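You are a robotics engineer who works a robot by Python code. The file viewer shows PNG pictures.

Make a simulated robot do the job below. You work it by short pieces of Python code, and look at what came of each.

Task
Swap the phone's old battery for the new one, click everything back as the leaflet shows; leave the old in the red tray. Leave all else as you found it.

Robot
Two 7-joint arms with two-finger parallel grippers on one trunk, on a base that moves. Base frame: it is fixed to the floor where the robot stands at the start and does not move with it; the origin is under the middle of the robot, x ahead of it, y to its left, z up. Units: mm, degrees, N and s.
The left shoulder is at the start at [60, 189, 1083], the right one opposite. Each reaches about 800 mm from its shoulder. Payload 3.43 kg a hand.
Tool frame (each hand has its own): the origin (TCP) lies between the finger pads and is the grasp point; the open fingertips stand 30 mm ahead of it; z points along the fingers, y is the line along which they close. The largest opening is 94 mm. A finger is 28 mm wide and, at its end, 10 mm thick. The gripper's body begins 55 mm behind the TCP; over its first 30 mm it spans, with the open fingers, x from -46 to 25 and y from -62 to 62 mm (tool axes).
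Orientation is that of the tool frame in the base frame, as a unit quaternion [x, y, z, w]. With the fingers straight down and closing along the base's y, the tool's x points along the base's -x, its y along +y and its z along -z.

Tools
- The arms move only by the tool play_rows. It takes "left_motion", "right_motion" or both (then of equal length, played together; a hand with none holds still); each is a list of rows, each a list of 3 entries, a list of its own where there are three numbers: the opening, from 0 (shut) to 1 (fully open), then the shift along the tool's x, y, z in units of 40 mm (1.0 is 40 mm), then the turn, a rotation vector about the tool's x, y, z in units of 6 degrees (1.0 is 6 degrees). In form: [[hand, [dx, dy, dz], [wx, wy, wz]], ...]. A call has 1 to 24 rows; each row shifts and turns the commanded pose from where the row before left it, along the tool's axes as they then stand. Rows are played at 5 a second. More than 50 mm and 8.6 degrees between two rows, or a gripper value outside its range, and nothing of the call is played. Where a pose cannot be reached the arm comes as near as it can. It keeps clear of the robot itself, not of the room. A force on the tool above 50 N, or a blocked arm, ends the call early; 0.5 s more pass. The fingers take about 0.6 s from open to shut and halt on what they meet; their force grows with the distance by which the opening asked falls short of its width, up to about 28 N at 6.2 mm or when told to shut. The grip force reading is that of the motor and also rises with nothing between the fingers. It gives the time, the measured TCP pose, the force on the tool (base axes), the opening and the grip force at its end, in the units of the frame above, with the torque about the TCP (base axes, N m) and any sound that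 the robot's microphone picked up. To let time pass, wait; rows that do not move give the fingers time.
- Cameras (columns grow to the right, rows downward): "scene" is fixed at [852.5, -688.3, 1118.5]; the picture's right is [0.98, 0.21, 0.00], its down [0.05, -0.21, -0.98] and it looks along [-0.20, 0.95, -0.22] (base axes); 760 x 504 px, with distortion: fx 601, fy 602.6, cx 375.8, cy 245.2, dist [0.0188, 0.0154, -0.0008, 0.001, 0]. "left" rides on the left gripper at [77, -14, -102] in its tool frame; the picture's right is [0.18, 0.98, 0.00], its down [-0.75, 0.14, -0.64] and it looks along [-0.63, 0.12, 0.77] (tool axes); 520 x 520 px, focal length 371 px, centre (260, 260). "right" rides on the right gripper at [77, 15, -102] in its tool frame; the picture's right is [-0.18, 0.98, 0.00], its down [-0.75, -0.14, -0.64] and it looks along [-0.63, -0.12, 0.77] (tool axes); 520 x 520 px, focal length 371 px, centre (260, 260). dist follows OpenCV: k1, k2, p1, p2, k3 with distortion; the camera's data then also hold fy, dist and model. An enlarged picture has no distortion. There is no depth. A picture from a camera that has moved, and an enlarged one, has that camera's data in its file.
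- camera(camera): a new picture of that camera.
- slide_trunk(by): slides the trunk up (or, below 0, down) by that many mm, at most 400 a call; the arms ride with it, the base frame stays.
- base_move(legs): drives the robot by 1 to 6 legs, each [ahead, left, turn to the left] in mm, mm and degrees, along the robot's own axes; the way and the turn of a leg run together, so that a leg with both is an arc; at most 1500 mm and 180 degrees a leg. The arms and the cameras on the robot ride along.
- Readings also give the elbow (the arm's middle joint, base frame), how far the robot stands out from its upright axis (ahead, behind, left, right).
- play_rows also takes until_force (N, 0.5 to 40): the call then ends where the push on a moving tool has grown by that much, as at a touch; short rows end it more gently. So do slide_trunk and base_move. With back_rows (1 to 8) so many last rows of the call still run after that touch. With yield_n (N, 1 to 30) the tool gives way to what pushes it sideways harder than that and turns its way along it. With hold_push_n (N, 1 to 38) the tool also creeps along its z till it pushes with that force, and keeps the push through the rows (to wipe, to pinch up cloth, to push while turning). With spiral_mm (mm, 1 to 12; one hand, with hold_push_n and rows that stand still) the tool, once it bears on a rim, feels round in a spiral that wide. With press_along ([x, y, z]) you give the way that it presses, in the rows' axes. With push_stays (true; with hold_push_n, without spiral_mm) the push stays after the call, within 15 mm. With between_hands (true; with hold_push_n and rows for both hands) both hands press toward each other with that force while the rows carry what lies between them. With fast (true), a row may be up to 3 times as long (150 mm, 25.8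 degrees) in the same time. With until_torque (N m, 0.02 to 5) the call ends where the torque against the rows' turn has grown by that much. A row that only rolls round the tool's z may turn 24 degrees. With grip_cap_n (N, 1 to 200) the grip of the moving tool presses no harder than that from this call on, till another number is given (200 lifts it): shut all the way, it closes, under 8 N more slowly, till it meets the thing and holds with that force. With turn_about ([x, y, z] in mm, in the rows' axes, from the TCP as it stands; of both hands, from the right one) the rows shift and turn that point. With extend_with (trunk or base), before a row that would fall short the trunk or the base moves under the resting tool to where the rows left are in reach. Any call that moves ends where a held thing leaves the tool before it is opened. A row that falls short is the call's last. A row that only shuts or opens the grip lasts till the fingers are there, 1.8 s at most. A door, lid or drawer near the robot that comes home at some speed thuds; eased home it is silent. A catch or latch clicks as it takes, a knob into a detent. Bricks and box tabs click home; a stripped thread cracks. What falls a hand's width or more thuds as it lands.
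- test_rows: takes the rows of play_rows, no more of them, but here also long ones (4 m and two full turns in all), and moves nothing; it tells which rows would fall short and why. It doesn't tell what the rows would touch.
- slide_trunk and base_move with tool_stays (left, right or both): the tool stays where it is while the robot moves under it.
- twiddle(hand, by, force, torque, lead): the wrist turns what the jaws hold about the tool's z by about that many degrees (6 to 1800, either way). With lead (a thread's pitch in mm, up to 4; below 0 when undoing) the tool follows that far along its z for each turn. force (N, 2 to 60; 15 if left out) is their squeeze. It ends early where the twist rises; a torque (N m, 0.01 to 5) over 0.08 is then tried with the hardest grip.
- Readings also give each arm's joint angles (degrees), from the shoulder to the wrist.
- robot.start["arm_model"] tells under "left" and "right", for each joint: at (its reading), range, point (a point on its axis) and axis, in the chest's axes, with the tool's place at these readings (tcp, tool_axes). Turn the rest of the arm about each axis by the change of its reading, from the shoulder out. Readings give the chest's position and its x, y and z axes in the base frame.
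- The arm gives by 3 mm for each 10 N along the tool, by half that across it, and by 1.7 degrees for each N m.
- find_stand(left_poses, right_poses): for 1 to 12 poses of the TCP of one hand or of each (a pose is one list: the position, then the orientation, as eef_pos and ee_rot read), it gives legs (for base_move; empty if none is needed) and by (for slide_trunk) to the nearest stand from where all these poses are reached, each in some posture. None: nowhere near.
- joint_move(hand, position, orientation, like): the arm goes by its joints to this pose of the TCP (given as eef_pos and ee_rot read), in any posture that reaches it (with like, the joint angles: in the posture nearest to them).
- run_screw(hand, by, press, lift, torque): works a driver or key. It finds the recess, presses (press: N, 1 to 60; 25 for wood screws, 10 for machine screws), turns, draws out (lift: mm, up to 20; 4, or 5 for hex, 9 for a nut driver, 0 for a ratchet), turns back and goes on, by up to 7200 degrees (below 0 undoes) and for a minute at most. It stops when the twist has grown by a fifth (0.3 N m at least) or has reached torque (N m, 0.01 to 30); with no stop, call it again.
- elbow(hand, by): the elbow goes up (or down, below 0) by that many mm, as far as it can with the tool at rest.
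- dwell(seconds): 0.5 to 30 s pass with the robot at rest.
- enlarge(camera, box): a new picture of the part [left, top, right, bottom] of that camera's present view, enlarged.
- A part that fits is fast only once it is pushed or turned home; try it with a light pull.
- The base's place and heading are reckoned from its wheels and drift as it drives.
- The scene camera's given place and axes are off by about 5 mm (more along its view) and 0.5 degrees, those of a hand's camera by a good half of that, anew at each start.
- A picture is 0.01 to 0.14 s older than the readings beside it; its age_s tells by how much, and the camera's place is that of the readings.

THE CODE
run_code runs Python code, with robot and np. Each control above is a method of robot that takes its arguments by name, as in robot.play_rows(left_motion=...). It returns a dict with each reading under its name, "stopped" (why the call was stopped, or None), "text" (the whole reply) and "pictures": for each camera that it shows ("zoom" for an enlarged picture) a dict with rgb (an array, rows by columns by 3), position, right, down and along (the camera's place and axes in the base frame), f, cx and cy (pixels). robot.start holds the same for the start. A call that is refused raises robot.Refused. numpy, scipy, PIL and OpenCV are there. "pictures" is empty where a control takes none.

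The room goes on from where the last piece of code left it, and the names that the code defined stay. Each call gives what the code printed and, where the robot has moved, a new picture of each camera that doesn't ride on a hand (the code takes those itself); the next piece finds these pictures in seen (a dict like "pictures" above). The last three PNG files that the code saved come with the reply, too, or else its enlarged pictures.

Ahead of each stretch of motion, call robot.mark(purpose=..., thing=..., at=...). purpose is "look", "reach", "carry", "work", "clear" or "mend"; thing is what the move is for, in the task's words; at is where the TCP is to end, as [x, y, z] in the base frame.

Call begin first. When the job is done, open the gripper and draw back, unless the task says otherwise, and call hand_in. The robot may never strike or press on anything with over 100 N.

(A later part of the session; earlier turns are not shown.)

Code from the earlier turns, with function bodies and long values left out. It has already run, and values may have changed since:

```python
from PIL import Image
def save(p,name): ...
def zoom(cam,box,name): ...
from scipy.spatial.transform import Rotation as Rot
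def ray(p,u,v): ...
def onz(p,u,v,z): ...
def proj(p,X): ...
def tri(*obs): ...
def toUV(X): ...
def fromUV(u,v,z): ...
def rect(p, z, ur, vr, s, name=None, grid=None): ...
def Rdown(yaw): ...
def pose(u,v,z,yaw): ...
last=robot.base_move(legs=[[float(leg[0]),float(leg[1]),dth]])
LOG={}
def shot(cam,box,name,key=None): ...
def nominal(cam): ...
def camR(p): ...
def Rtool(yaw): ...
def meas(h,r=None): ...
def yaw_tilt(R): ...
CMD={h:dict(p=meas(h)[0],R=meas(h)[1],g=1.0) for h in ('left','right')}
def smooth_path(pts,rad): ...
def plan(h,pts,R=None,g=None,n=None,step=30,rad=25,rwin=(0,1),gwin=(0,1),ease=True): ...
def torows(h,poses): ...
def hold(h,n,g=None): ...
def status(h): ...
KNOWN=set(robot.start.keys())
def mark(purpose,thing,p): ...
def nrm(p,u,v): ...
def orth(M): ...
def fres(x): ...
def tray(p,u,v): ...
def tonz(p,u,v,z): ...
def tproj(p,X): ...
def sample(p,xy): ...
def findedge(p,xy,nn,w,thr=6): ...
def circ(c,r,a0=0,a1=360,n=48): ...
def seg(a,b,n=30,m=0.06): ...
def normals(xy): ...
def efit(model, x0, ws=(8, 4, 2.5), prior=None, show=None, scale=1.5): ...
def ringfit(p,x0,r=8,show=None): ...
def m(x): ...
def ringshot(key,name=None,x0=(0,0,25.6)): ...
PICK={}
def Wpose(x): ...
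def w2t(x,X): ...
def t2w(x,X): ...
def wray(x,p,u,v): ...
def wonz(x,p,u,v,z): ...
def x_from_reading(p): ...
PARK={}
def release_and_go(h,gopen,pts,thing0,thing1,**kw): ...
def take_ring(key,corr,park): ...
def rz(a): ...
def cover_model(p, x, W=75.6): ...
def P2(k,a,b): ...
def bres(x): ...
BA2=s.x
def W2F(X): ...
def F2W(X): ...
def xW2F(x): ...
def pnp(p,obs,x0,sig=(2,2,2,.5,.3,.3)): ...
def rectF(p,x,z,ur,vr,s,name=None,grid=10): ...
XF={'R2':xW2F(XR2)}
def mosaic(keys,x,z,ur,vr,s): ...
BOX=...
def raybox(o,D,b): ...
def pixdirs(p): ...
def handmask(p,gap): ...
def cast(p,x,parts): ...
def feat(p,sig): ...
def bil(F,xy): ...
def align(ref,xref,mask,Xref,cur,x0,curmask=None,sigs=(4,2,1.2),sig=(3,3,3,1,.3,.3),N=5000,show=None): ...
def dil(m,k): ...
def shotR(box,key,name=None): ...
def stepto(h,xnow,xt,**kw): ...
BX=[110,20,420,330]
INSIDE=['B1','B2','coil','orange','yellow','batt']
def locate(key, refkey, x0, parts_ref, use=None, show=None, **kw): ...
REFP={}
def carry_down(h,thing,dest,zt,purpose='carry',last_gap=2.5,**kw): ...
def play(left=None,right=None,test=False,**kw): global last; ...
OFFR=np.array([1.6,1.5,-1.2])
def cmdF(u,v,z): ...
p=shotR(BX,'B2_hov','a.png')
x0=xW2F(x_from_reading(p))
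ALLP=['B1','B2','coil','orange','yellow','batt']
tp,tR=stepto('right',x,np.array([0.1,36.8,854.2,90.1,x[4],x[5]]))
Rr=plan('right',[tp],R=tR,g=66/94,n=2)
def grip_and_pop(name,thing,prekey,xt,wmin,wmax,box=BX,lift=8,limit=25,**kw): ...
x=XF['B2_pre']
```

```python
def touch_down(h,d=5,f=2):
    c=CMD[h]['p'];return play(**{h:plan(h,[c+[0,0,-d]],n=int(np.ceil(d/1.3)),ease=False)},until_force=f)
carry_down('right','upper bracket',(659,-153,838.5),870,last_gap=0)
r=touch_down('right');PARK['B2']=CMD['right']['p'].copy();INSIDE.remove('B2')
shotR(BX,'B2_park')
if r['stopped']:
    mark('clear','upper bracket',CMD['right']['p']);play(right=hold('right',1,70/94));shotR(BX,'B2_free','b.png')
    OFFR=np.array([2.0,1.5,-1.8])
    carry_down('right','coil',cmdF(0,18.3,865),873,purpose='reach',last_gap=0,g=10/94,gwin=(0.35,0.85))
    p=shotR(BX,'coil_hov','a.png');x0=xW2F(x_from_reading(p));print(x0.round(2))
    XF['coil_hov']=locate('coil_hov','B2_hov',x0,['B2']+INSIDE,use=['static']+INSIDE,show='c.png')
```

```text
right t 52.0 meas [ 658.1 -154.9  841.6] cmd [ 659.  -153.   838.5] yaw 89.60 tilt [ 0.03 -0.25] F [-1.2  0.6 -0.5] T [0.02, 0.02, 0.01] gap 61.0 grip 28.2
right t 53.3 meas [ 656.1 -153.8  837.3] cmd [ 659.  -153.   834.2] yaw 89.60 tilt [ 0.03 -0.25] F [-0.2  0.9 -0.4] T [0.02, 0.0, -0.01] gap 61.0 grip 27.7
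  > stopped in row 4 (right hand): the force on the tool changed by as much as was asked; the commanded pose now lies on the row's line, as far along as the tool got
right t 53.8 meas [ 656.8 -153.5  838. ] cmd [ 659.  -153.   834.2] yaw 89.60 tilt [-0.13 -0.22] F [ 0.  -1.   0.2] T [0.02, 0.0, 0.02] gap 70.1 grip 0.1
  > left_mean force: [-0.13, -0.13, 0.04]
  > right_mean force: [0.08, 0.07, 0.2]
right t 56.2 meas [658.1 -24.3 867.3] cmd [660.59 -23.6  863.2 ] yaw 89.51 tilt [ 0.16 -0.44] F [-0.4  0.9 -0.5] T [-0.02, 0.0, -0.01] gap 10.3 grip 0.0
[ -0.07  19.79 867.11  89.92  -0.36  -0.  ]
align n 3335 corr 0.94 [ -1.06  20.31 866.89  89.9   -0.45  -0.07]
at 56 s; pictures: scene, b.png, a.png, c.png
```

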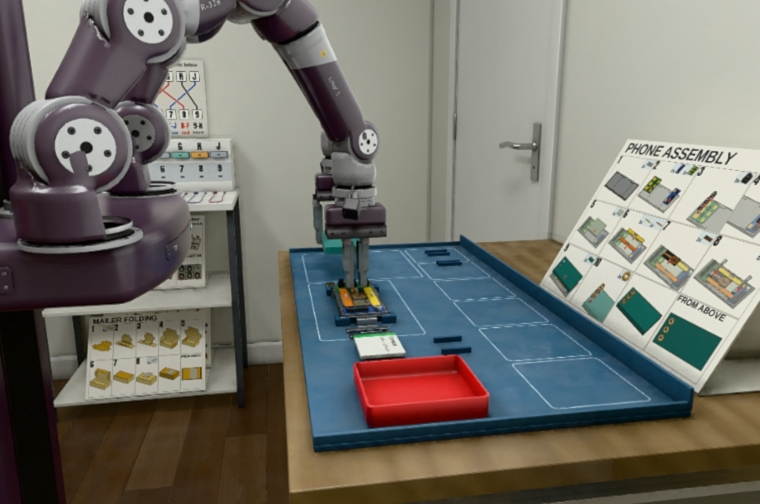

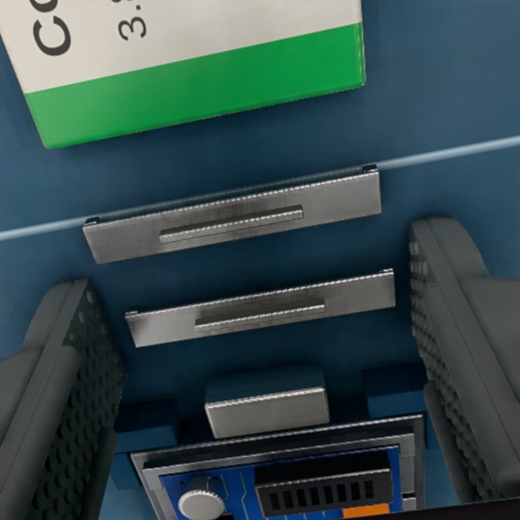

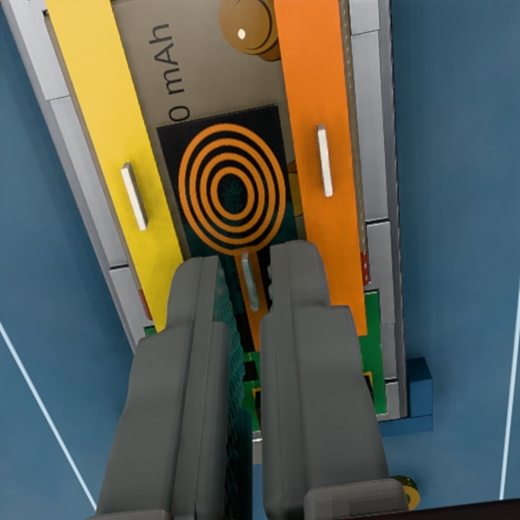

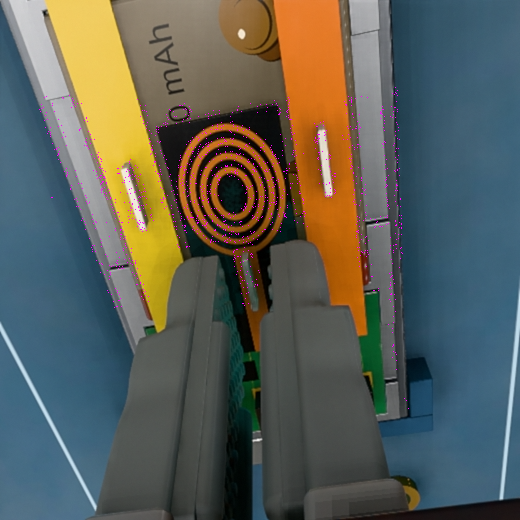

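```python
def approach(name,thing,xt,g,box=BX):
    x=XF[name+'_hov'];xt=np.array(list(xt)+[x[4],x[5]][:6-len(xt)])
    tp,tR=stepto('right',x,xt)
    mark('reach',thing,tp);play(right=plan('right',[tp+[0,0,5],tp],R=tR,g=g,n=3,rad=2))
    shotR(box,name+'_pre','a.png');XF[name+'_pre']=locate(name+'_pre',name+'_hov',xt,INSIDE);return XF[name+'_pre']
x=approach('coil','coil',(0.1,18.3,857.8,90.05),10/94)
grip_and_pop('coil','coil','coil_pre',np.array([0.1,18.3,857.0,90.05,x[4],x[5]]),0.3,3,limit=18)
```

```text
right t 57.3 meas [659.8 -25.6 858.8] cmd [661.74 -25.62 854.11] yaw 89.60 tilt [ 0.03 -0.25] F [-0.8 -0.6 -0.6] T [-0.02, 0.0, 0.03] gap 10.3 grip 0.0
align n 4425 corr 0.97 [  1.    18.33 858.19  89.89  -0.28  -0.13]
right t 58.0 meas [659.5 -25.9 856.9] cmd [660.84 -25.65 852.92] yaw 90.02 tilt [ 0.19 -0.29] F [ 0.8  0.1 -0.5] T [0.09, 0.02, -0.02] gap 0.6 grip 28.3
align n 4733 corr 0.97 [ -0.02  17.07 857.03  90.35  -0.2   -0.07]
right t 59.1 meas [658.3 -27.  865.2] cmd [660.84 -25.65 860.92] yaw 90.02 tilt [ 0.16 -0.44] F [-0.6 -0.1  0.2] T [-0.01, 0.01, 0.0] gap 0.6 grip 27.8
  > heard: pop
at 59 s; pictures: scene, a.png, b.png, c.png
```

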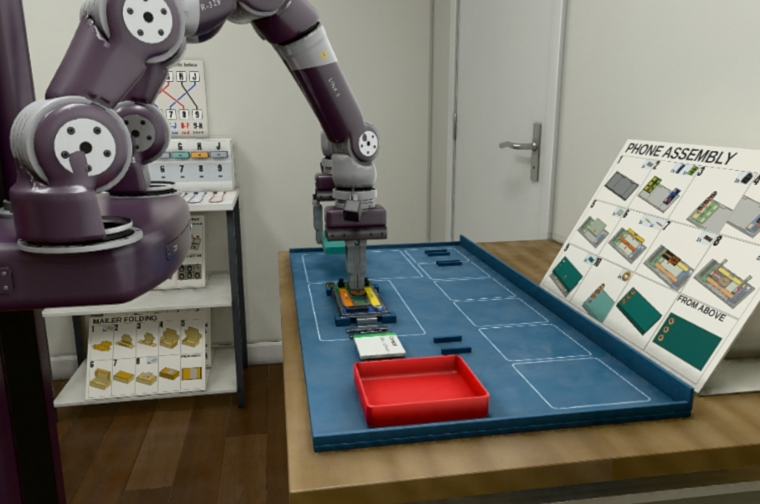

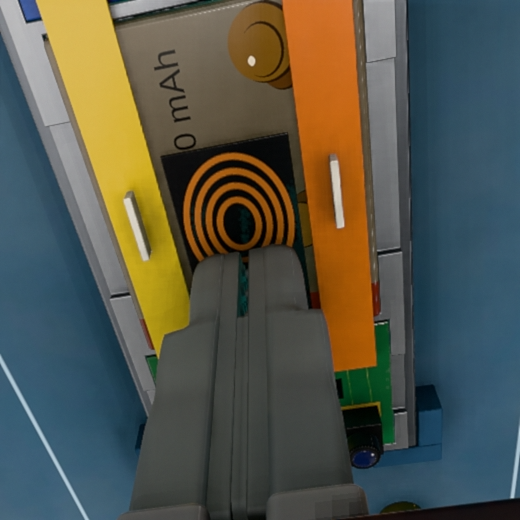

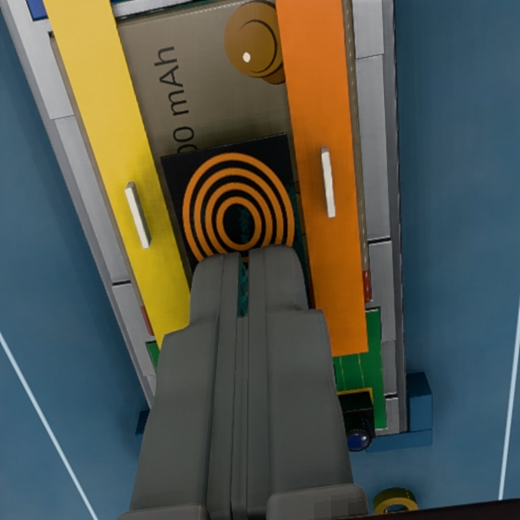

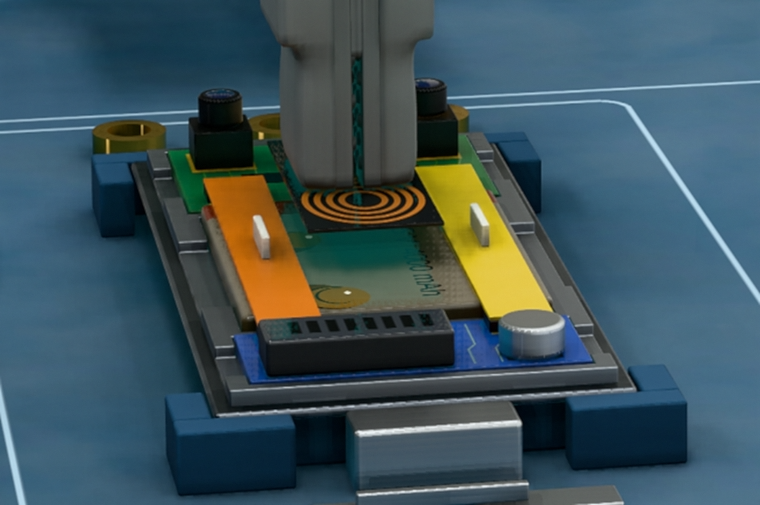

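```python
def sync(key):
    global OFFR
    OFFR=LOG[key]['cmd']-F2W(XF[key][:3]);print('OFFR',OFFR.round(1))
sync('coil_grip')
XF['coil_up']=locate('coil_up','coil_grip',XF['coil_grip']+[0,0,8,0,0,0],INSIDE,use=['static','orange','yellow'])
xp=locate('coil_up','coil_grip',XF['coil_grip'],INSIDE,use=['coil'])
R0r=CMD['right']['R'];Rt=Rot.from_euler('x',4.0,degrees=True)*R0r
carry_down('right','coil',(770,-70,841.5),870,last_gap=0,R=Rt,rwin=(0.3,0.9))
r=touch_down('right',6);PARK['coil']=CMD['right']['p'].copy();INSIDE.remove('coil')
shotR(BX,'coil_park','a.png');shot('scene',[385,290,465,343],'c.png','coil_parkS');
```

```text
OFFR [ 2.3  0.7 -4.1]
align n 4756 corr 0.95 [ -1.22  16.61 864.61  90.4   -0.36  -0.11]
align n 5000 corr 1.00 [  0.21  17.   857.14  89.86  -0.19   0.28]
right t 61.4 meas [771.4 -72.  846.2] cmd [770.  -70.  841.5] yaw 90.18 tilt [0.29 3.65] F [0.1 0.3 0.9] T [-0.01, 0.01, -0.06] gap 0.6 grip 27.7
right t 63.0 meas [769.5 -70.7 841.1] cmd [770.  -70.  836.4] yaw 90.18 tilt [0.29 3.65] F [-0.   0.8 -0.3] T [0.01, -0.01, -0.02] gap 0.6 grip 28.3
  > stopped in row 5 (right hand): the force on the tool changed by as much as was asked; the commanded pose now lies on the row's line, as far along as the tool got
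at 63 s; pictures: scene, a.png, c.png
```

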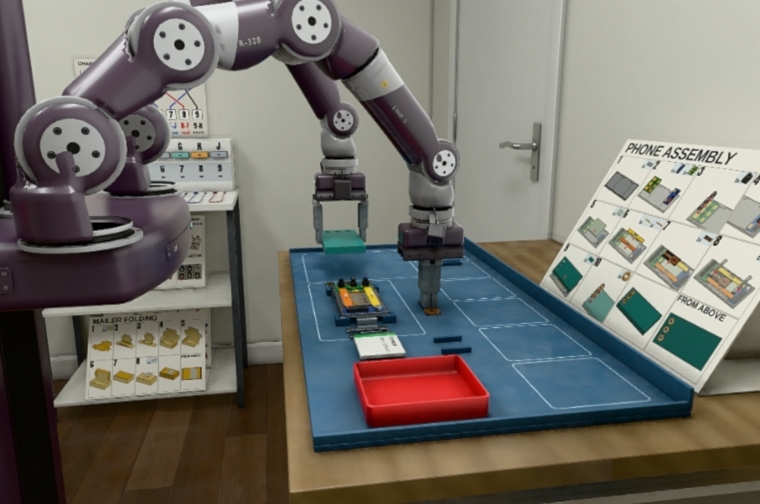

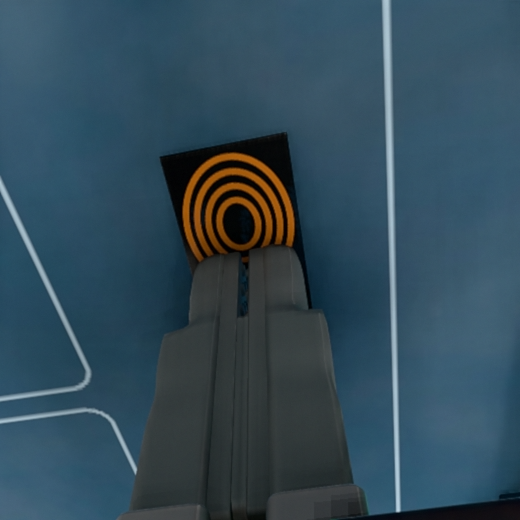

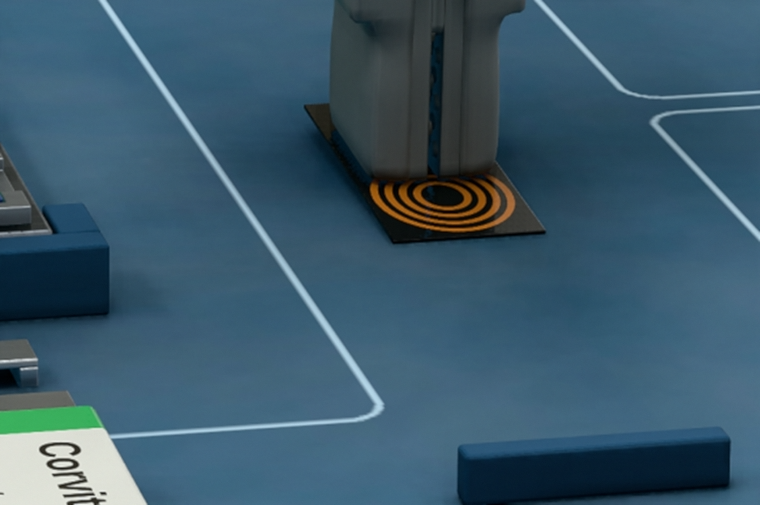

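```python
PARK['coilR']=CMD['right']['R']
mark('clear','coil',CMD['right']['p']);play(right=hold('right',1,10/94))
shotR(BX,'coil_free');shot('scene',[385,290,465,343],'c.png','coil_freeS')
OFFR=np.array([2.0,1.2,-4.1])
carry_down('right','orange flex strip',cmdF(-20.9,-7.1,866),870,purpose='reach',last_gap=0,R=R0r,rwin=(0.2,0.8))
p=shotR(BX,'orange_hov','a.png');x0=xW2F(x_from_reading(p));print(x0.round(2))
XF['orange_hov']=locate('orange_hov','coil_hov',x0,['coil']+INSIDE,use=['static']+INSIDE)
locate('orange_hov','B1_hov' if 0 else 'B1_pre',x0,ALLP,use=['static']+INSIDE)
shot('scene',[385,290,465,343],'b.png','coil_freeS2');
```

```text
right t 63.6 meas [770.5 -70.7 840.2] cmd [770.  -70.  836.4] yaw 90.18 tilt [0.29 3.65] F [ 0.5 -0.1 -0.1] T [0.0, 0.0, 0.04] gap 9.1 grip 0.1
  > left_mean force: [-0.25, -0.15, -0.08]
  > right_mean force: [-0.03, -0.21, 0.02]
right t 66.1 meas [640.4 -52.4 866.8] cmd [639.49 -49.14 861.9 ] yaw 90.02 tilt [ 0.16 -0.03] F [ 0.5  0.7 -0.8] T [0.0, 0.03, -0.01] gap 9.1 grip 0.0
[-17.98  -8.54 866.24  90.4   -0.06  -0.27]
align n 3030 corr 0.74 [-19.08  -8.57 866.65  90.34   0.17  -0.25]
align n 1662 corr 0.79 [-18.94  -8.45 866.18  90.71   0.99  -0.12]
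at 66 s; pictures: scene, c.png, a.png, b.png
```

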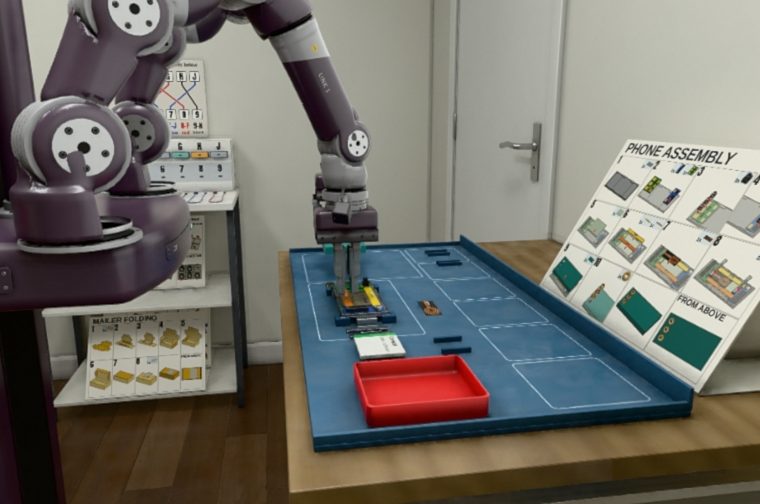

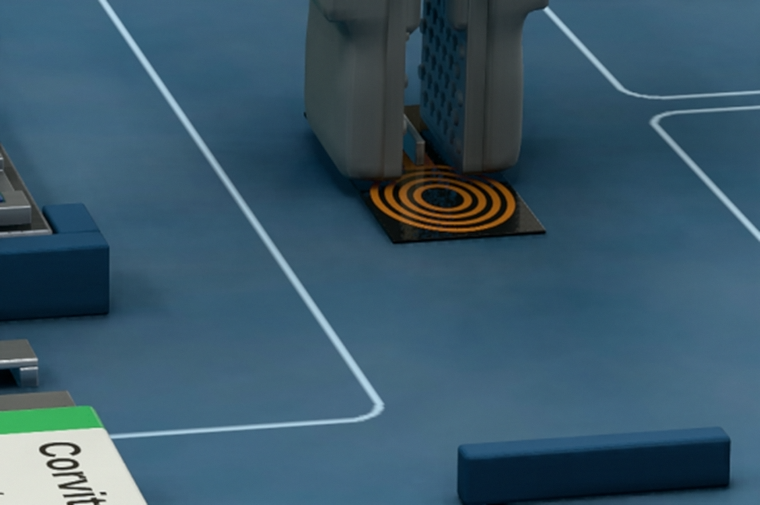

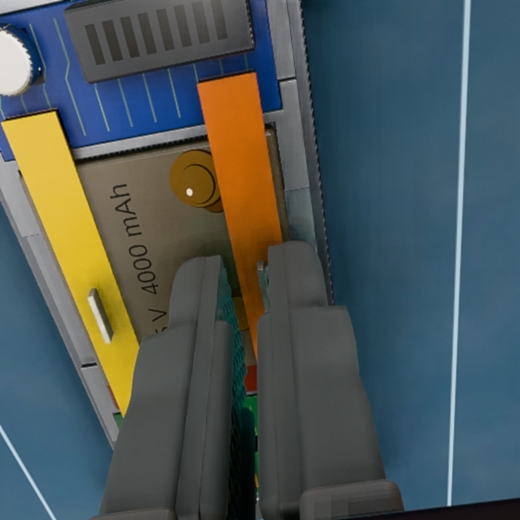

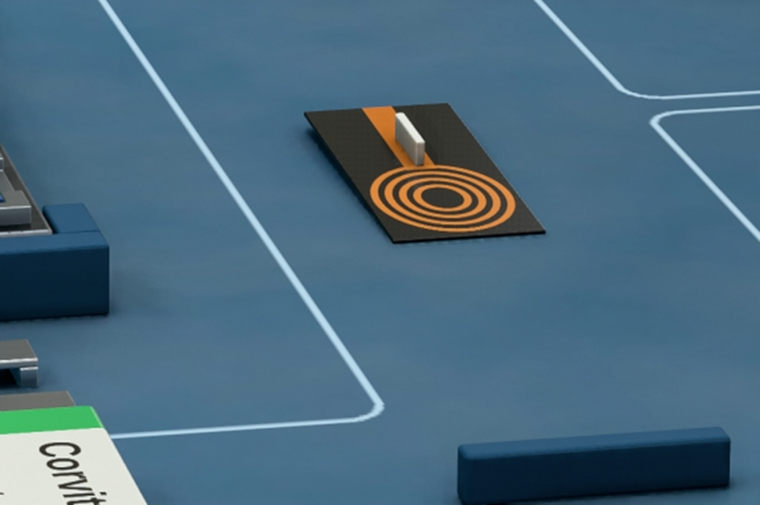

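```python
XF['orange_hov'][4:]=[-0.05,-0.2]
x=approach('orange','orange flex strip',(-20.8,-7.1,857.8,90.15),9/94)
grip_and_pop('orange','orange flex strip','orange_pre',np.array([-20.8,-7.1,857.0,90.1,x[4],x[5]]),0.3,3,limit=18)
```

```text
right t 67.0 meas [637.4 -48.7 857.8] cmd [637.78 -47.66 853.05] yaw 90.02 tilt [ 0.32 -0.06] F [0.  0.1 0. ] T [0.0, -0.03, 0.04] gap 9.1 grip 0.0
align n 4123 corr 0.95 [-22.43  -5.75 858.    90.28   0.07  -0.17]
right t 67.9 meas [638.8 -50.  857.1] cmd [639.4  -49.02 852.05] yaw 89.44 tilt [0.25 0.03] F [-0.2 -1.6  0. ] T [0.01, 0.02, -0.03] gap 0.4 grip 27.9
align n 4914 corr 0.97 [-21.14  -7.31 857.26  89.8    0.03  -0.16]
right t 69.1 meas [638.7 -49.4 865.4] cmd [639.4  -49.02 860.05] yaw 89.44 tilt [ 0.16 -0.03] F [-0.8 -0.1  0.6] T [0.0, -0.01, 0.01] gap 0.4 grip 28.2
  > heard: pop
at 69 s; pictures: scene, a.png, b.png, c.png
```

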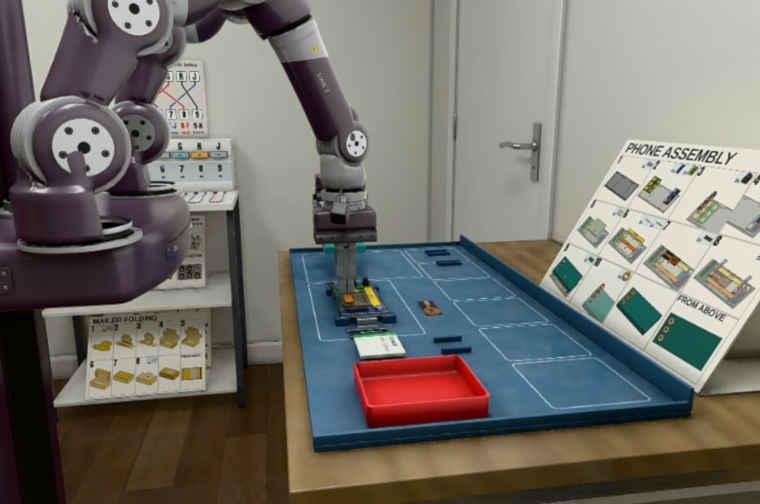

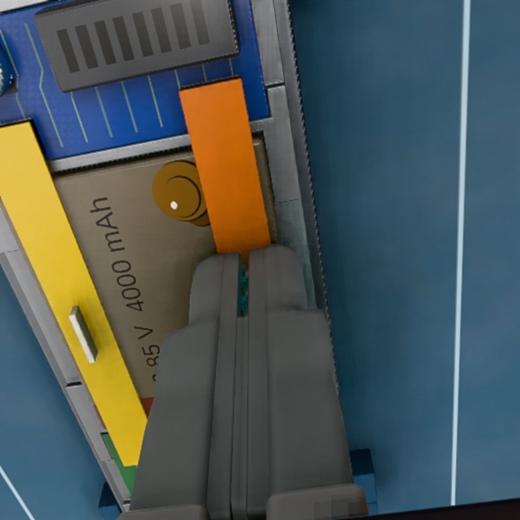

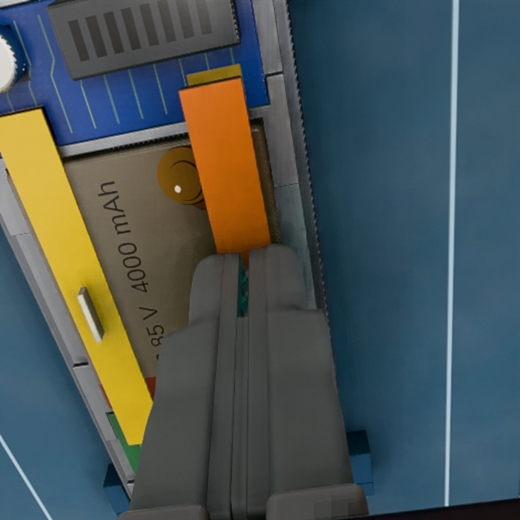

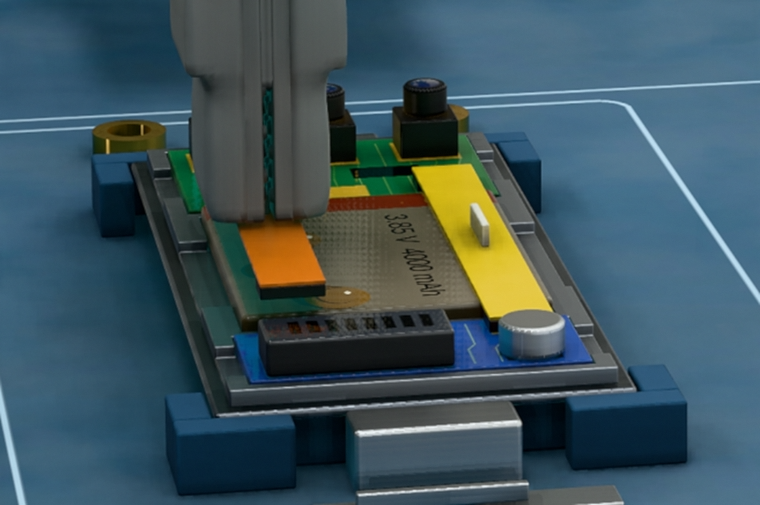

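```python
sync('orange_grip')
carry_down('right','orange flex strip',(595,-49,840.5),864,last_gap=0)
r=touch_down('right',6);PARK['orange']=CMD['right']['p'].copy();INSIDE.remove('orange')
shotR(BX,'orange_park')
if r['stopped']:
    mark('clear','orange flex strip',CMD['right']['p']);play(right=hold('right',1,10/94));shotR(BX,'orange_free','b.png')
    OFFR=np.array([1.9,1.2,-5.0])
    carry_down('right','yellow flex strip',cmdF(20.8,-7.1,865),868,purpose='reach',last_gap=0,R=Rot.from_euler('z',0.15,degrees=True)*CMD['right']['R'])
    p=shotR(BX,'yellow_hov','a.png');x0=xW2F(x_from_reading(p));print(x0.round(2))
    XF['yellow_hov']=locate('yellow_hov','orange_hov',x0,['orange']+INSIDE,use=['static']+INSIDE)
    shot('scene',[300,268,400,334],'c.png');
```

```text
OFFR [ 2.2  1.5 -5.2]
right t 70.2 meas [593.9 -49.9 846.4] cmd [595.  -49.  840.5] yaw 89.44 tilt [ 0.22 -0.13] F [-0.9 -0.8 -0.4] T [-0.01, -0.01, 0.0] gap 0.4 grip 28.0
right t 71.8 meas [593.  -50.  841.8] cmd [595.  -49.  835.9] yaw 89.44 tilt [ 0.16 -0.03] F [ 0.4 -0.1 -0.3] T [0.01, -0.02, 0.03] gap 0.4 grip 28.0
  > stopped in row 5 (right hand): the force on the tool changed by as much as was asked; the commanded pose now lies on the row's line, as far along as the tool got
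right t 72.3 meas [593.6 -49.7 841.3] cmd [595.  -49.  835.9] yaw 89.44 tilt [ 0.22 -0.13] F [0.6 0.6 0.2] T [0.01, -0.03, 0.01] gap 8.9 grip 0.2
  > left_mean force: [0.0, 0.06, -0.27]
  > right_mean force: [0.13, 0.37, 0.02]
right t 74.1 meas [680.7 -51.4 865.7] cmd [681.09 -49.46 860.  ] yaw 89.44 tilt [ 0.13 -0.19] F [-0.   0.2 -0.6] T [0.02, 0.0, -0.03] gap 8.9 grip 0.0
[ 22.55  -7.39 865.78  89.84  -0.1   -0.01]
align n 2552 corr 0.66 [ 20.31  -7.56 866.33  89.64   0.45  -1.42]
at 74 s; pictures: scene, b.png, a.png, c.png
```

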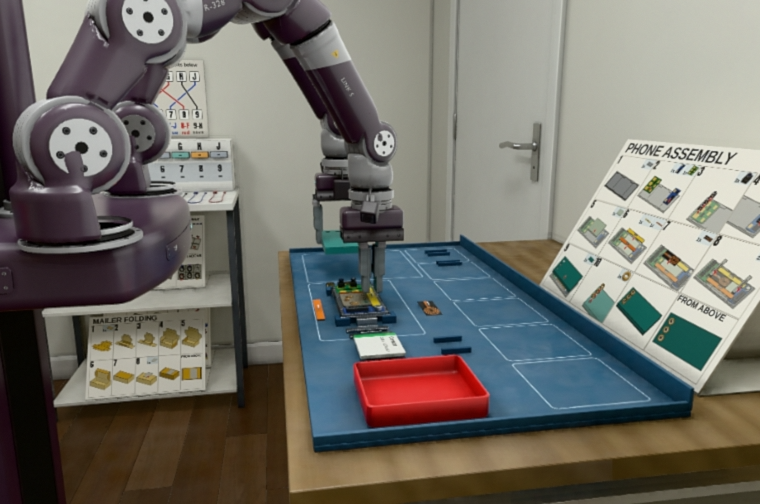

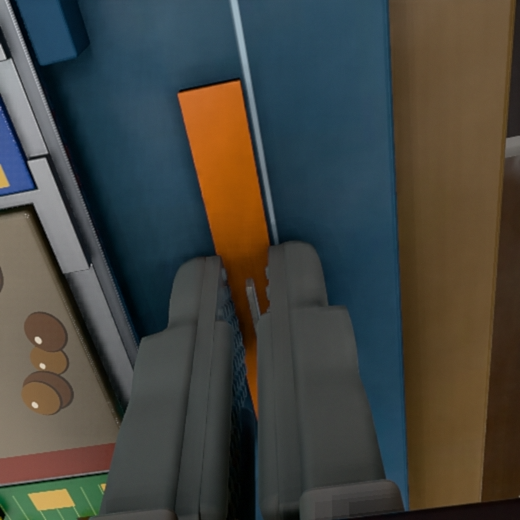

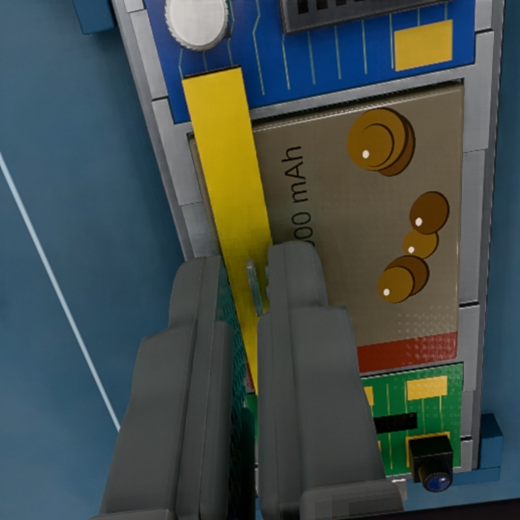

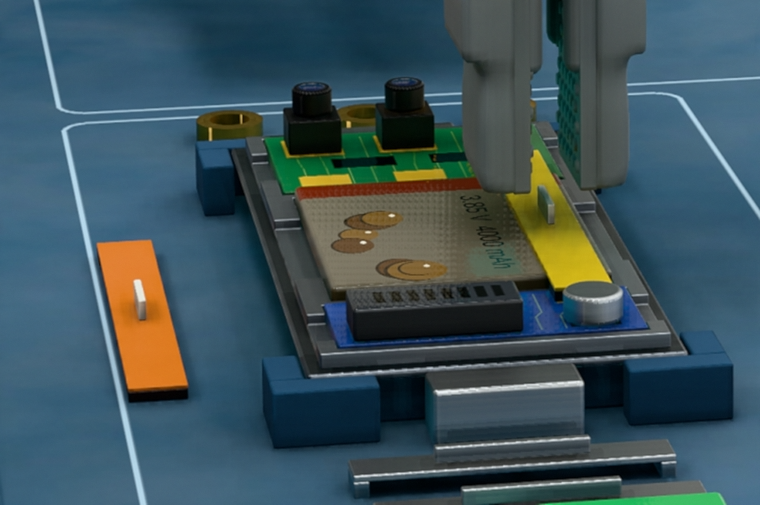

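```python
def ncc_scan(ka,kb,ur,vr,zs,s=6,xa=None,xb=None):
    out=[]
    for z in zs:
        a=rectF(LOG[ka],XF[ka] if xa is None else xa,z,ur,vr,s,grid=0);b=rectF(LOG[kb],XF[kb] if xb is None else xb,z,ur,vr,s,grid=0)
        fa=feat({'rgb':a},1.5);fb=feat({'rgb':b},1.5);out.append(np.corrcoef(fa.ravel(),fb.ravel())[0,1])
    i=int(np.argmax(out));return round(float(zs[i]),2),round(out[i],2)
zs_=np.arange(819,828,0.1);XF['S5z']=None
print('green chips',ncc_scan('R2c','B2_hov',(-18,18),(46,55),zs_),ncc_scan('R2c','S5z',(-28,-12),(46,56),zs_))
print('blue',ncc_scan('R2a','B1_pre',(8,31),(-72,-58),zs_),ncc_scan('R2a','S5z',(8,14),(-72,-58),zs_),ncc_scan('B1_pre','S5z',(8,14),(-72,-58),zs_))
print('batt',ncc_scan('R2a','B1_pre',(-13,13),(-41,-22),zs_),ncc_scan('R2a','coil_grip',(-13,13),(-41,-22),zs_),ncc_scan('B1_pre','coil_grip',(-13,13),(-41,-22),zs_))
print('coil',ncc_scan('R2b','B1_pre',(-12,12),(-18,9),zs_),ncc_scan('R2b','B2_hov',(-12,12),(-18,9),zs_),ncc_scan('R2b','S5z',(-12,12),(-18,9),zs_))
xo=XF['orange_hov'];xy_=np.r_[21.3,-7.5,866,89.8,0,-0.1]
im=np.vstack([rectF(LOG[k],x,823.0,(-42,42),(-80,80),7) for k,x in (('yellow_hov',xy_),('orange_hov',xo))]);Image.fromarray(im).save('a.png')
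```

```text
green chips (823.4, np.float64(0.7)) (819.4, np.float64(0.2))
blue (827.9, np.float64(0.19)) (823.1, np.float64(0.36)) (823.0, np.float64(0.53))
batt (825.5, np.float64(0.82)) (825.3, np.float64(0.87)) (825.6, np.float64(0.84))
coil (826.3, np.float64(0.85)) (826.6, np.float64(0.94)) (826.4, np.float64(0.86))
at 74 s; pictures: a.png
```

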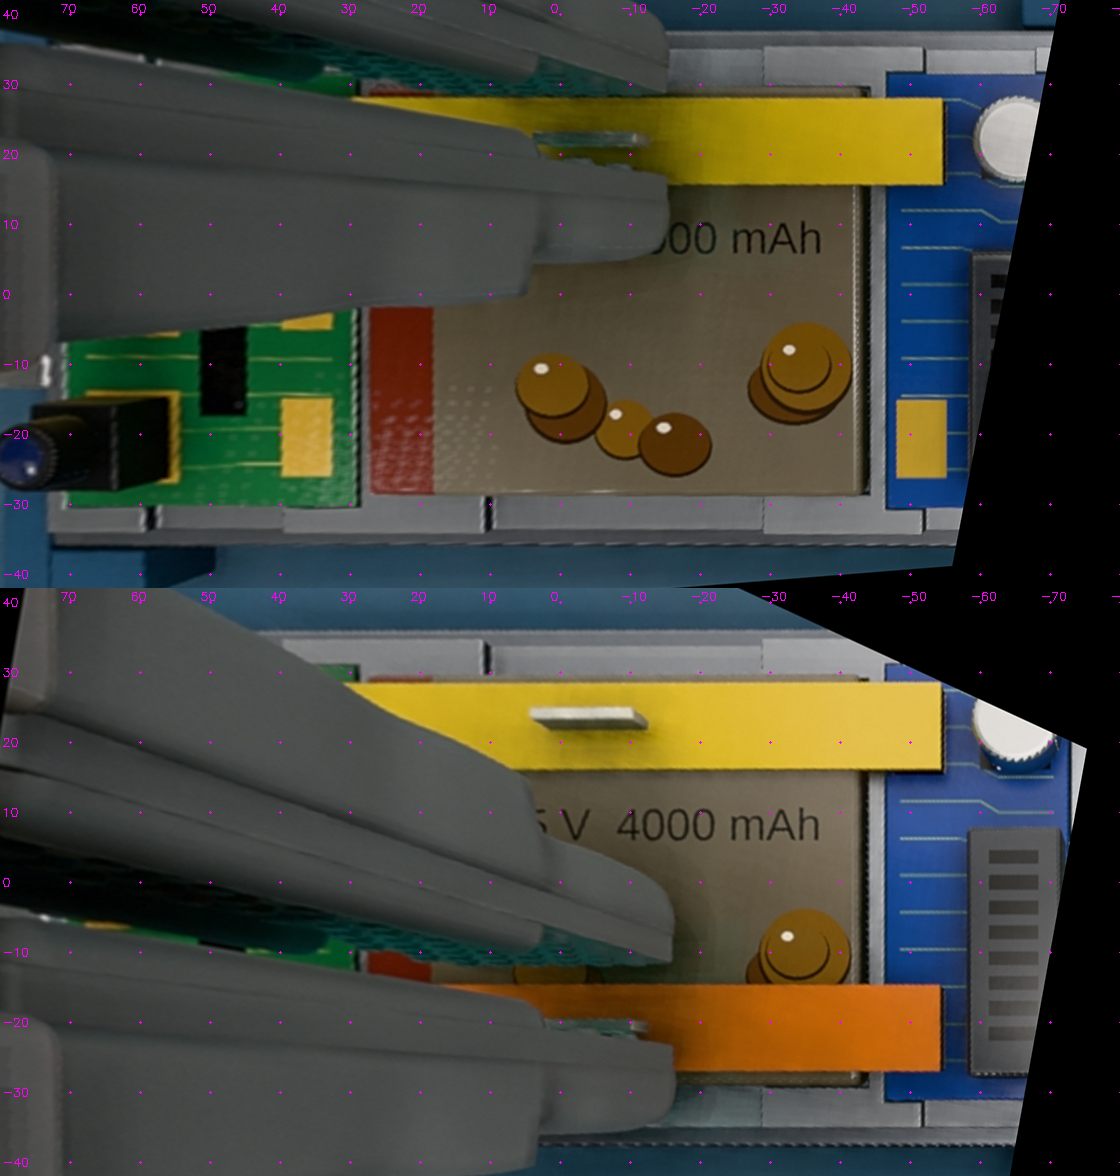

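```python
def setz(n,i,z0,z1): b=BOX[n][i];BOX[n][i]=b[:4]+(z0,z1)
setz('static',2,820.6,823.2);setz('static',3,820.6,823.2)
for i,b in enumerate(BOX['static']):
    if b[5]==822.6: BOX['static'][i]=b[:5]+(823.0,)
setz('static',1,819.1,821.0)
for n in ('coil','orange','yellow'): setz(n,0,825.8,826.35)
setz('batt',0,820.9,825.4)
for n in ('B1','B2'): setz(n,0,826.4,827.8)
XF['yellow_hov']=locate('yellow_hov','orange_hov',x0,['orange']+INSIDE,use=['static']+INSIDE)
xx=XF['yellow_hov']
if abs(xx[0]-21.3)<1.5 and abs(xx[5])<0.6:
    x=approach('yellow','yellow flex strip',(20.9,-7.1,857.8,90.0),9/94)
    grip_and_pop('yellow','yellow flex strip','yellow_pre',np.array([20.95,-7.1,857.1,90.0,x[4],x[5]]),0.2,3,limit=18)
```

```text
align n 2559 corr 0.68 [ 20.84  -7.29 866.32  89.75  -0.16  -0.18]
right t 74.9 meas [680.6 -50.4 856.8] cmd [681.15 -49.28 851.48] yaw 89.92 tilt [ 0.06 -0.1 ] F [-0.4 -0.3 -0.2] T [0.01, 0.0, -0.02] gap 8.9 grip 0.1
align n 4582 corr 0.94 [ 21.07  -6.57 857.5   90.25  -0.13  -0.26]
right t 75.6 meas [680.5 -50.7 856.5] cmd [681.02 -49.81 851.09] yaw 89.76 tilt [ 0.03 -0.25] F [-0.6  0.8  2.4] T [-0.01, 0.04, -0.01] gap 0.7 grip 28.0
align n 4842 corr 0.97 [ 21.02  -6.95 857.22  89.95  -0.12  -0.18]
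right t 76.9 meas [680.  -50.  865.1] cmd [681.02 -49.81 859.09] yaw 89.76 tilt [ 0.03 -0.25] F [0.8 0.6 0.4] T [-0.02, 0.0, 0.0] gap 0.7 grip 28.3
  > heard: pop
at 77 s; pictures: scene, a.png, b.png, c.png
```

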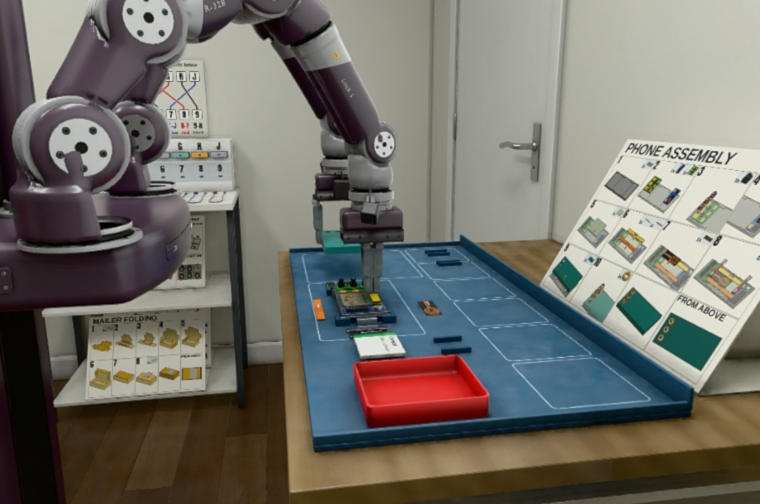

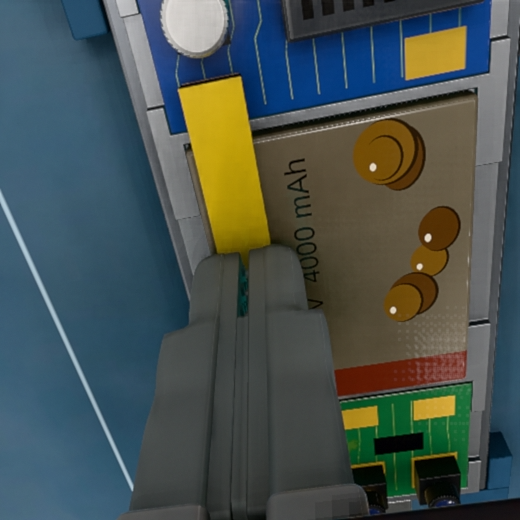

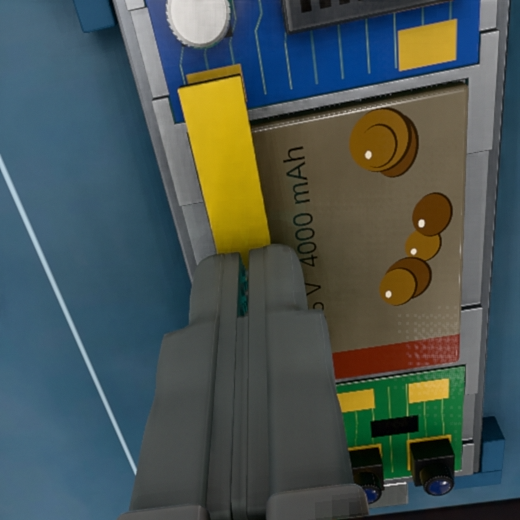

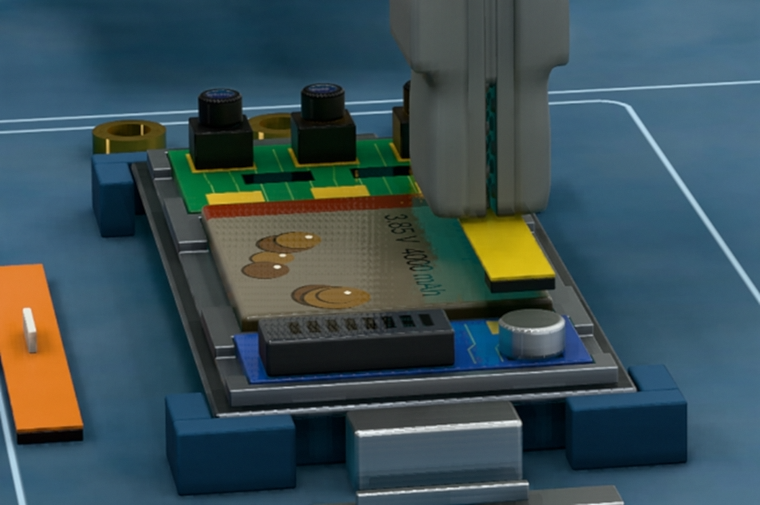

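```python
sync('yellow_grip')
carry_down('right','yellow flex strip',(728,-49,839.0),864,last_gap=0)
r=touch_down('right',6);PARK['yellow']=CMD['right']['p'].copy();INSIDE.remove('yellow')
shotR(BX,'yellow_park')
if r['stopped']:
    mark('clear','yellow flex strip',CMD['right']['p']);play(right=hold('right',1,10/94));shotR(BX,'yellow_free','b.png')
    OFFR=np.array([1.6,1.0,-6.0])
    carry_down('right','old battery',cmdF(0.2,-7.8,863),866,purpose='reach',last_gap=0,g=68/94,gwin=(0.25,0.9),n=7)
    p=shotR(BX,'batt_hov','a.png');x0=xW2F(x_from_reading(p));print(x0.round(2))
    XF['batt_hov']=locate('batt_hov','yellow_hov',x0,['yellow']+INSIDE,use=['static']+INSIDE)
    shot('scene',[315,268,405,328],'c.png','batt_S');
```

```text
OFFR [ 1.6  0.7 -6.1]
right t 78.2 meas [728.7 -50.6 845.4] cmd [728. -49. 839.] yaw 89.76 tilt [-0.03 -0.16] F [-1.5  0.4  0.4] T [-0.01, 0.0, -0.01] gap 0.7 grip 28.1
right t 79.6 meas [725.7 -50.9 841.8] cmd [728.  -49.  835.4] yaw 89.76 tilt [ 0.03 -0.25] F [-0.1  0.1 -0.2] T [0.0, 0.0, -0.01] gap 0.7 grip 27.4
  > stopped in row 5 (right hand): the force on the tool changed by as much as was asked; the commanded pose now lies on the row's line, as far along as the tool got
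right t 80.2 meas [725.5 -51.1 841.9] cmd [728.  -49.  835.4] yaw 89.76 tilt [-0.03 -0.16] F [-0.1  0.1 -0.2] T [-0.03, -0.02, -0.01] gap 9.2 grip 0.0
  > left_mean force: [-0.16, -0.3, -0.04]
  > right_mean force: [-0.09, -0.07, -0.34]
right t 82.1 meas [658.8 -50.9 862.2] cmd [660.19 -50.2  857.  ] yaw 89.76 tilt [ 0.29 -0.22] F [ 0.9  0.1 -0.1] T [0.02, 0.05, -0.02] gap 67.4 grip 0.1
[  1.16  -7.46 862.33  90.02  -0.27  -0.43]
align n 4313 corr 0.84 [  0.17  -7.86 862.74  89.85  -0.24  -0.63]
at 82 s; pictures: scene, b.png, a.png, c.png
```

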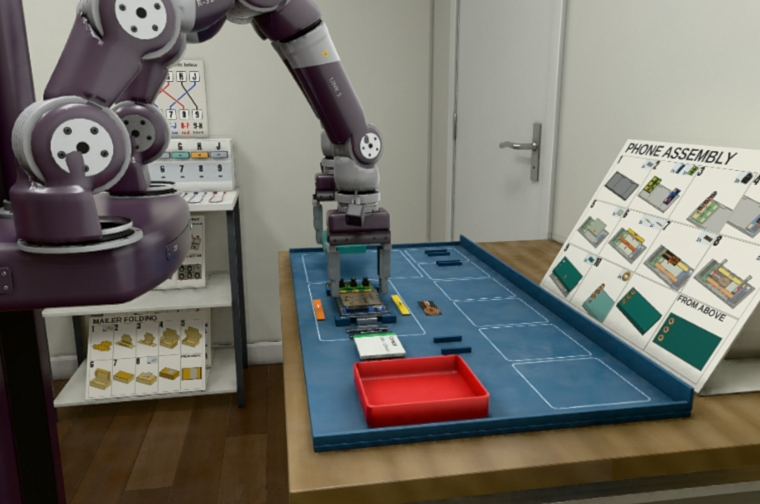

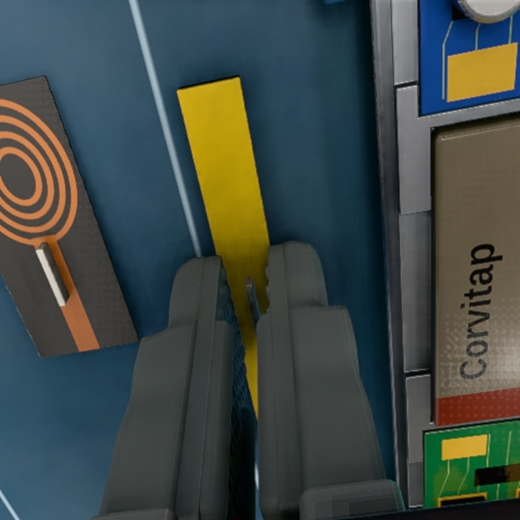

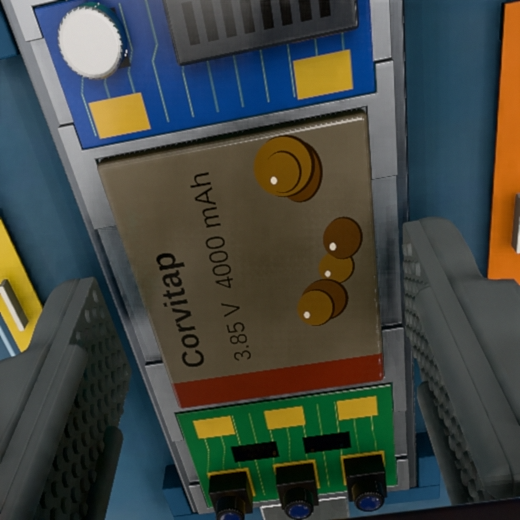

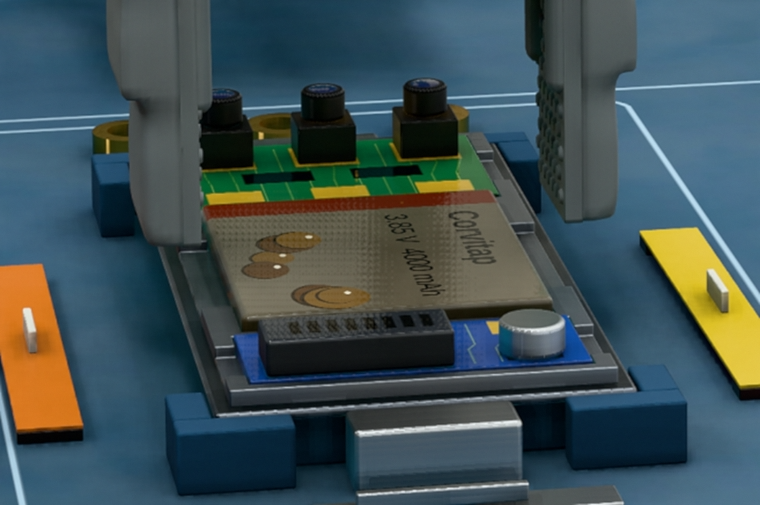

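```python
XF['batt_hov'][4:]=[-0.2,-0.35]
x=approach('batt','old battery',(0.3,-7.8,853.0,90.05),65/94);print(x.round(2))
grip_and_pop('batt','old battery','batt_pre',np.array([0.3,-7.8,852.0,90.05,x[4],x[5]]),55,60,limit=22,grip_cap_n=18)
```

```text
right t 83.1 meas [657.9 -50.5 853.6] cmd [660.32 -50.14 847.26] yaw 89.60 tilt [ 0.03 -0.25] F [0.3 0.6 0.2] T [0.01, 0.02, -0.01] gap 64.7 grip 0.0
align n 4152 corr 0.96 [ -0.86  -8.02 852.29  89.86  -0.22  -0.18]
[ -0.86  -8.02 852.29  89.86  -0.22  -0.18]
right t 83.8 meas [659.8 -51.8 853. ] cmd [661.48 -49.93 846.97] yaw 90.18 tilt [-0.16 -0.38] F [-1.8 -0.8  0.7] T [-0.06, 0.0, -0.09] gap 57.1 grip 12.9
align n 4619 corr 0.93 [  0.1   -8.34 852.44  90.29  -0.34  -0.01]
right t 85.0 meas [660.8 -50.8 859.1] cmd [661.48 -49.93 854.97] yaw 90.17 tilt [-0.16  0.03] F [ 0.6  0.4 -0.6] T [-0.02, -0.02, 0.02] gap 57.5 grip 16.6
at 85 s; pictures: scene, a.png, b.png, c.png
```

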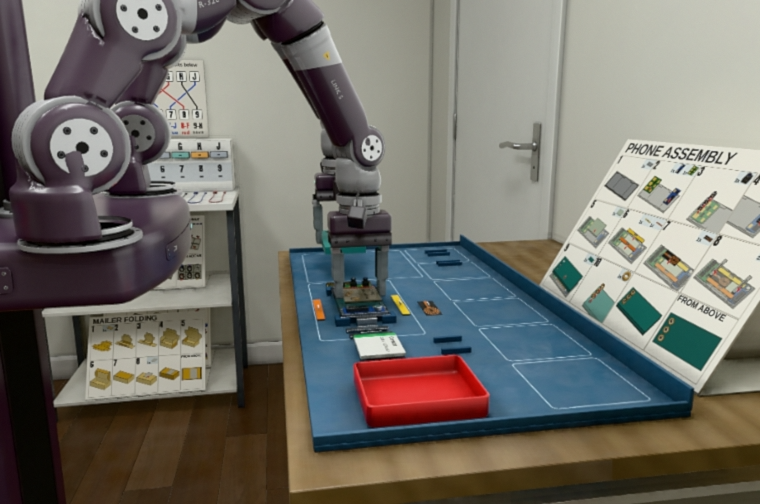

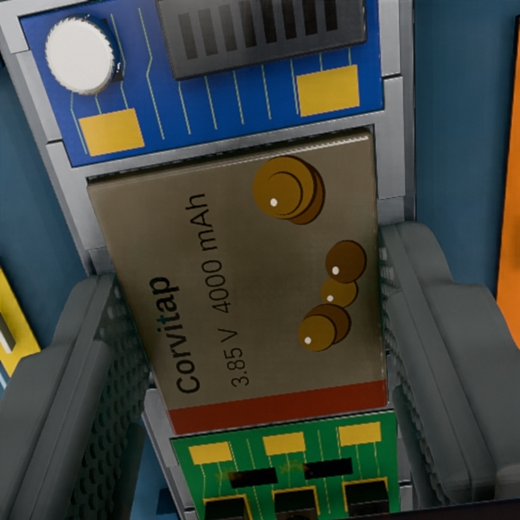

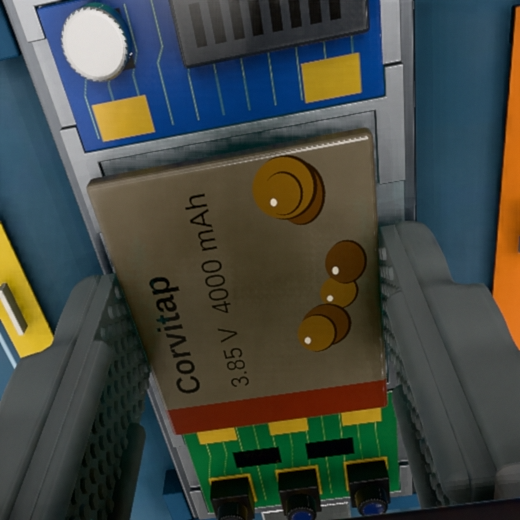

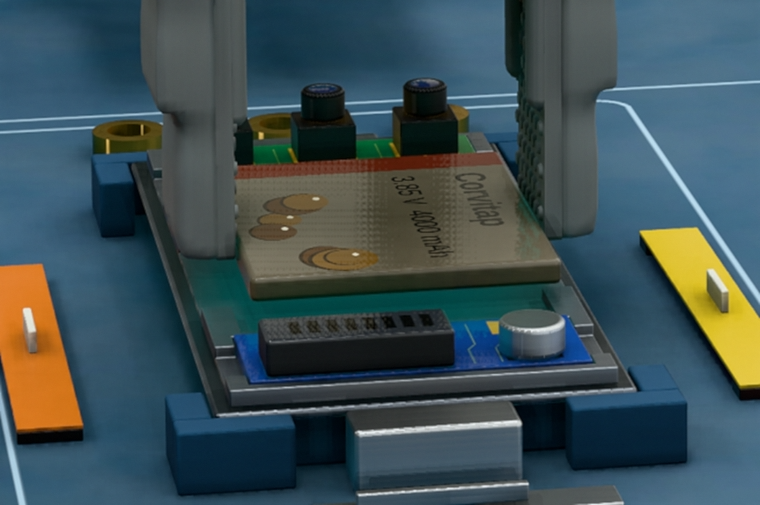

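```python
sync('batt_grip');INSIDE.remove('batt')
p=shot('scene',[345,340,500,443],None,'trayS');XR1=BA2[18:24]
def trW(*obs):
    A=np.zeros((3,3));b=np.zeros(3);R=[]
    for p_,x_,u,v in obs:
        o,d=tray(p_,u,v) if x_ is None else wray(x_,p_,u,v);R.append((o,d));M=np.eye(3)-np.outer(d,d);A+=M;b+=M@o
    X=np.linalg.solve(A,b);return X.round(1),[round(np.linalg.norm(np.cross(X-o,d)),1) for o,d in R]
save(p,'a.png')
im=rectF(LOG['R1'],xW2F(XR1),836,(-70,130),(-400,-140),3,grid=20);im2=rectF(p,None,836,(-70,130),(-400,-140),3,grid=20)
Image.fromarray(np.hstack([im,im2])).save('b.png')
```

```text
OFFR [ 3.   1.8 -5.5]
at 85 s; pictures: a.png, b.png
```

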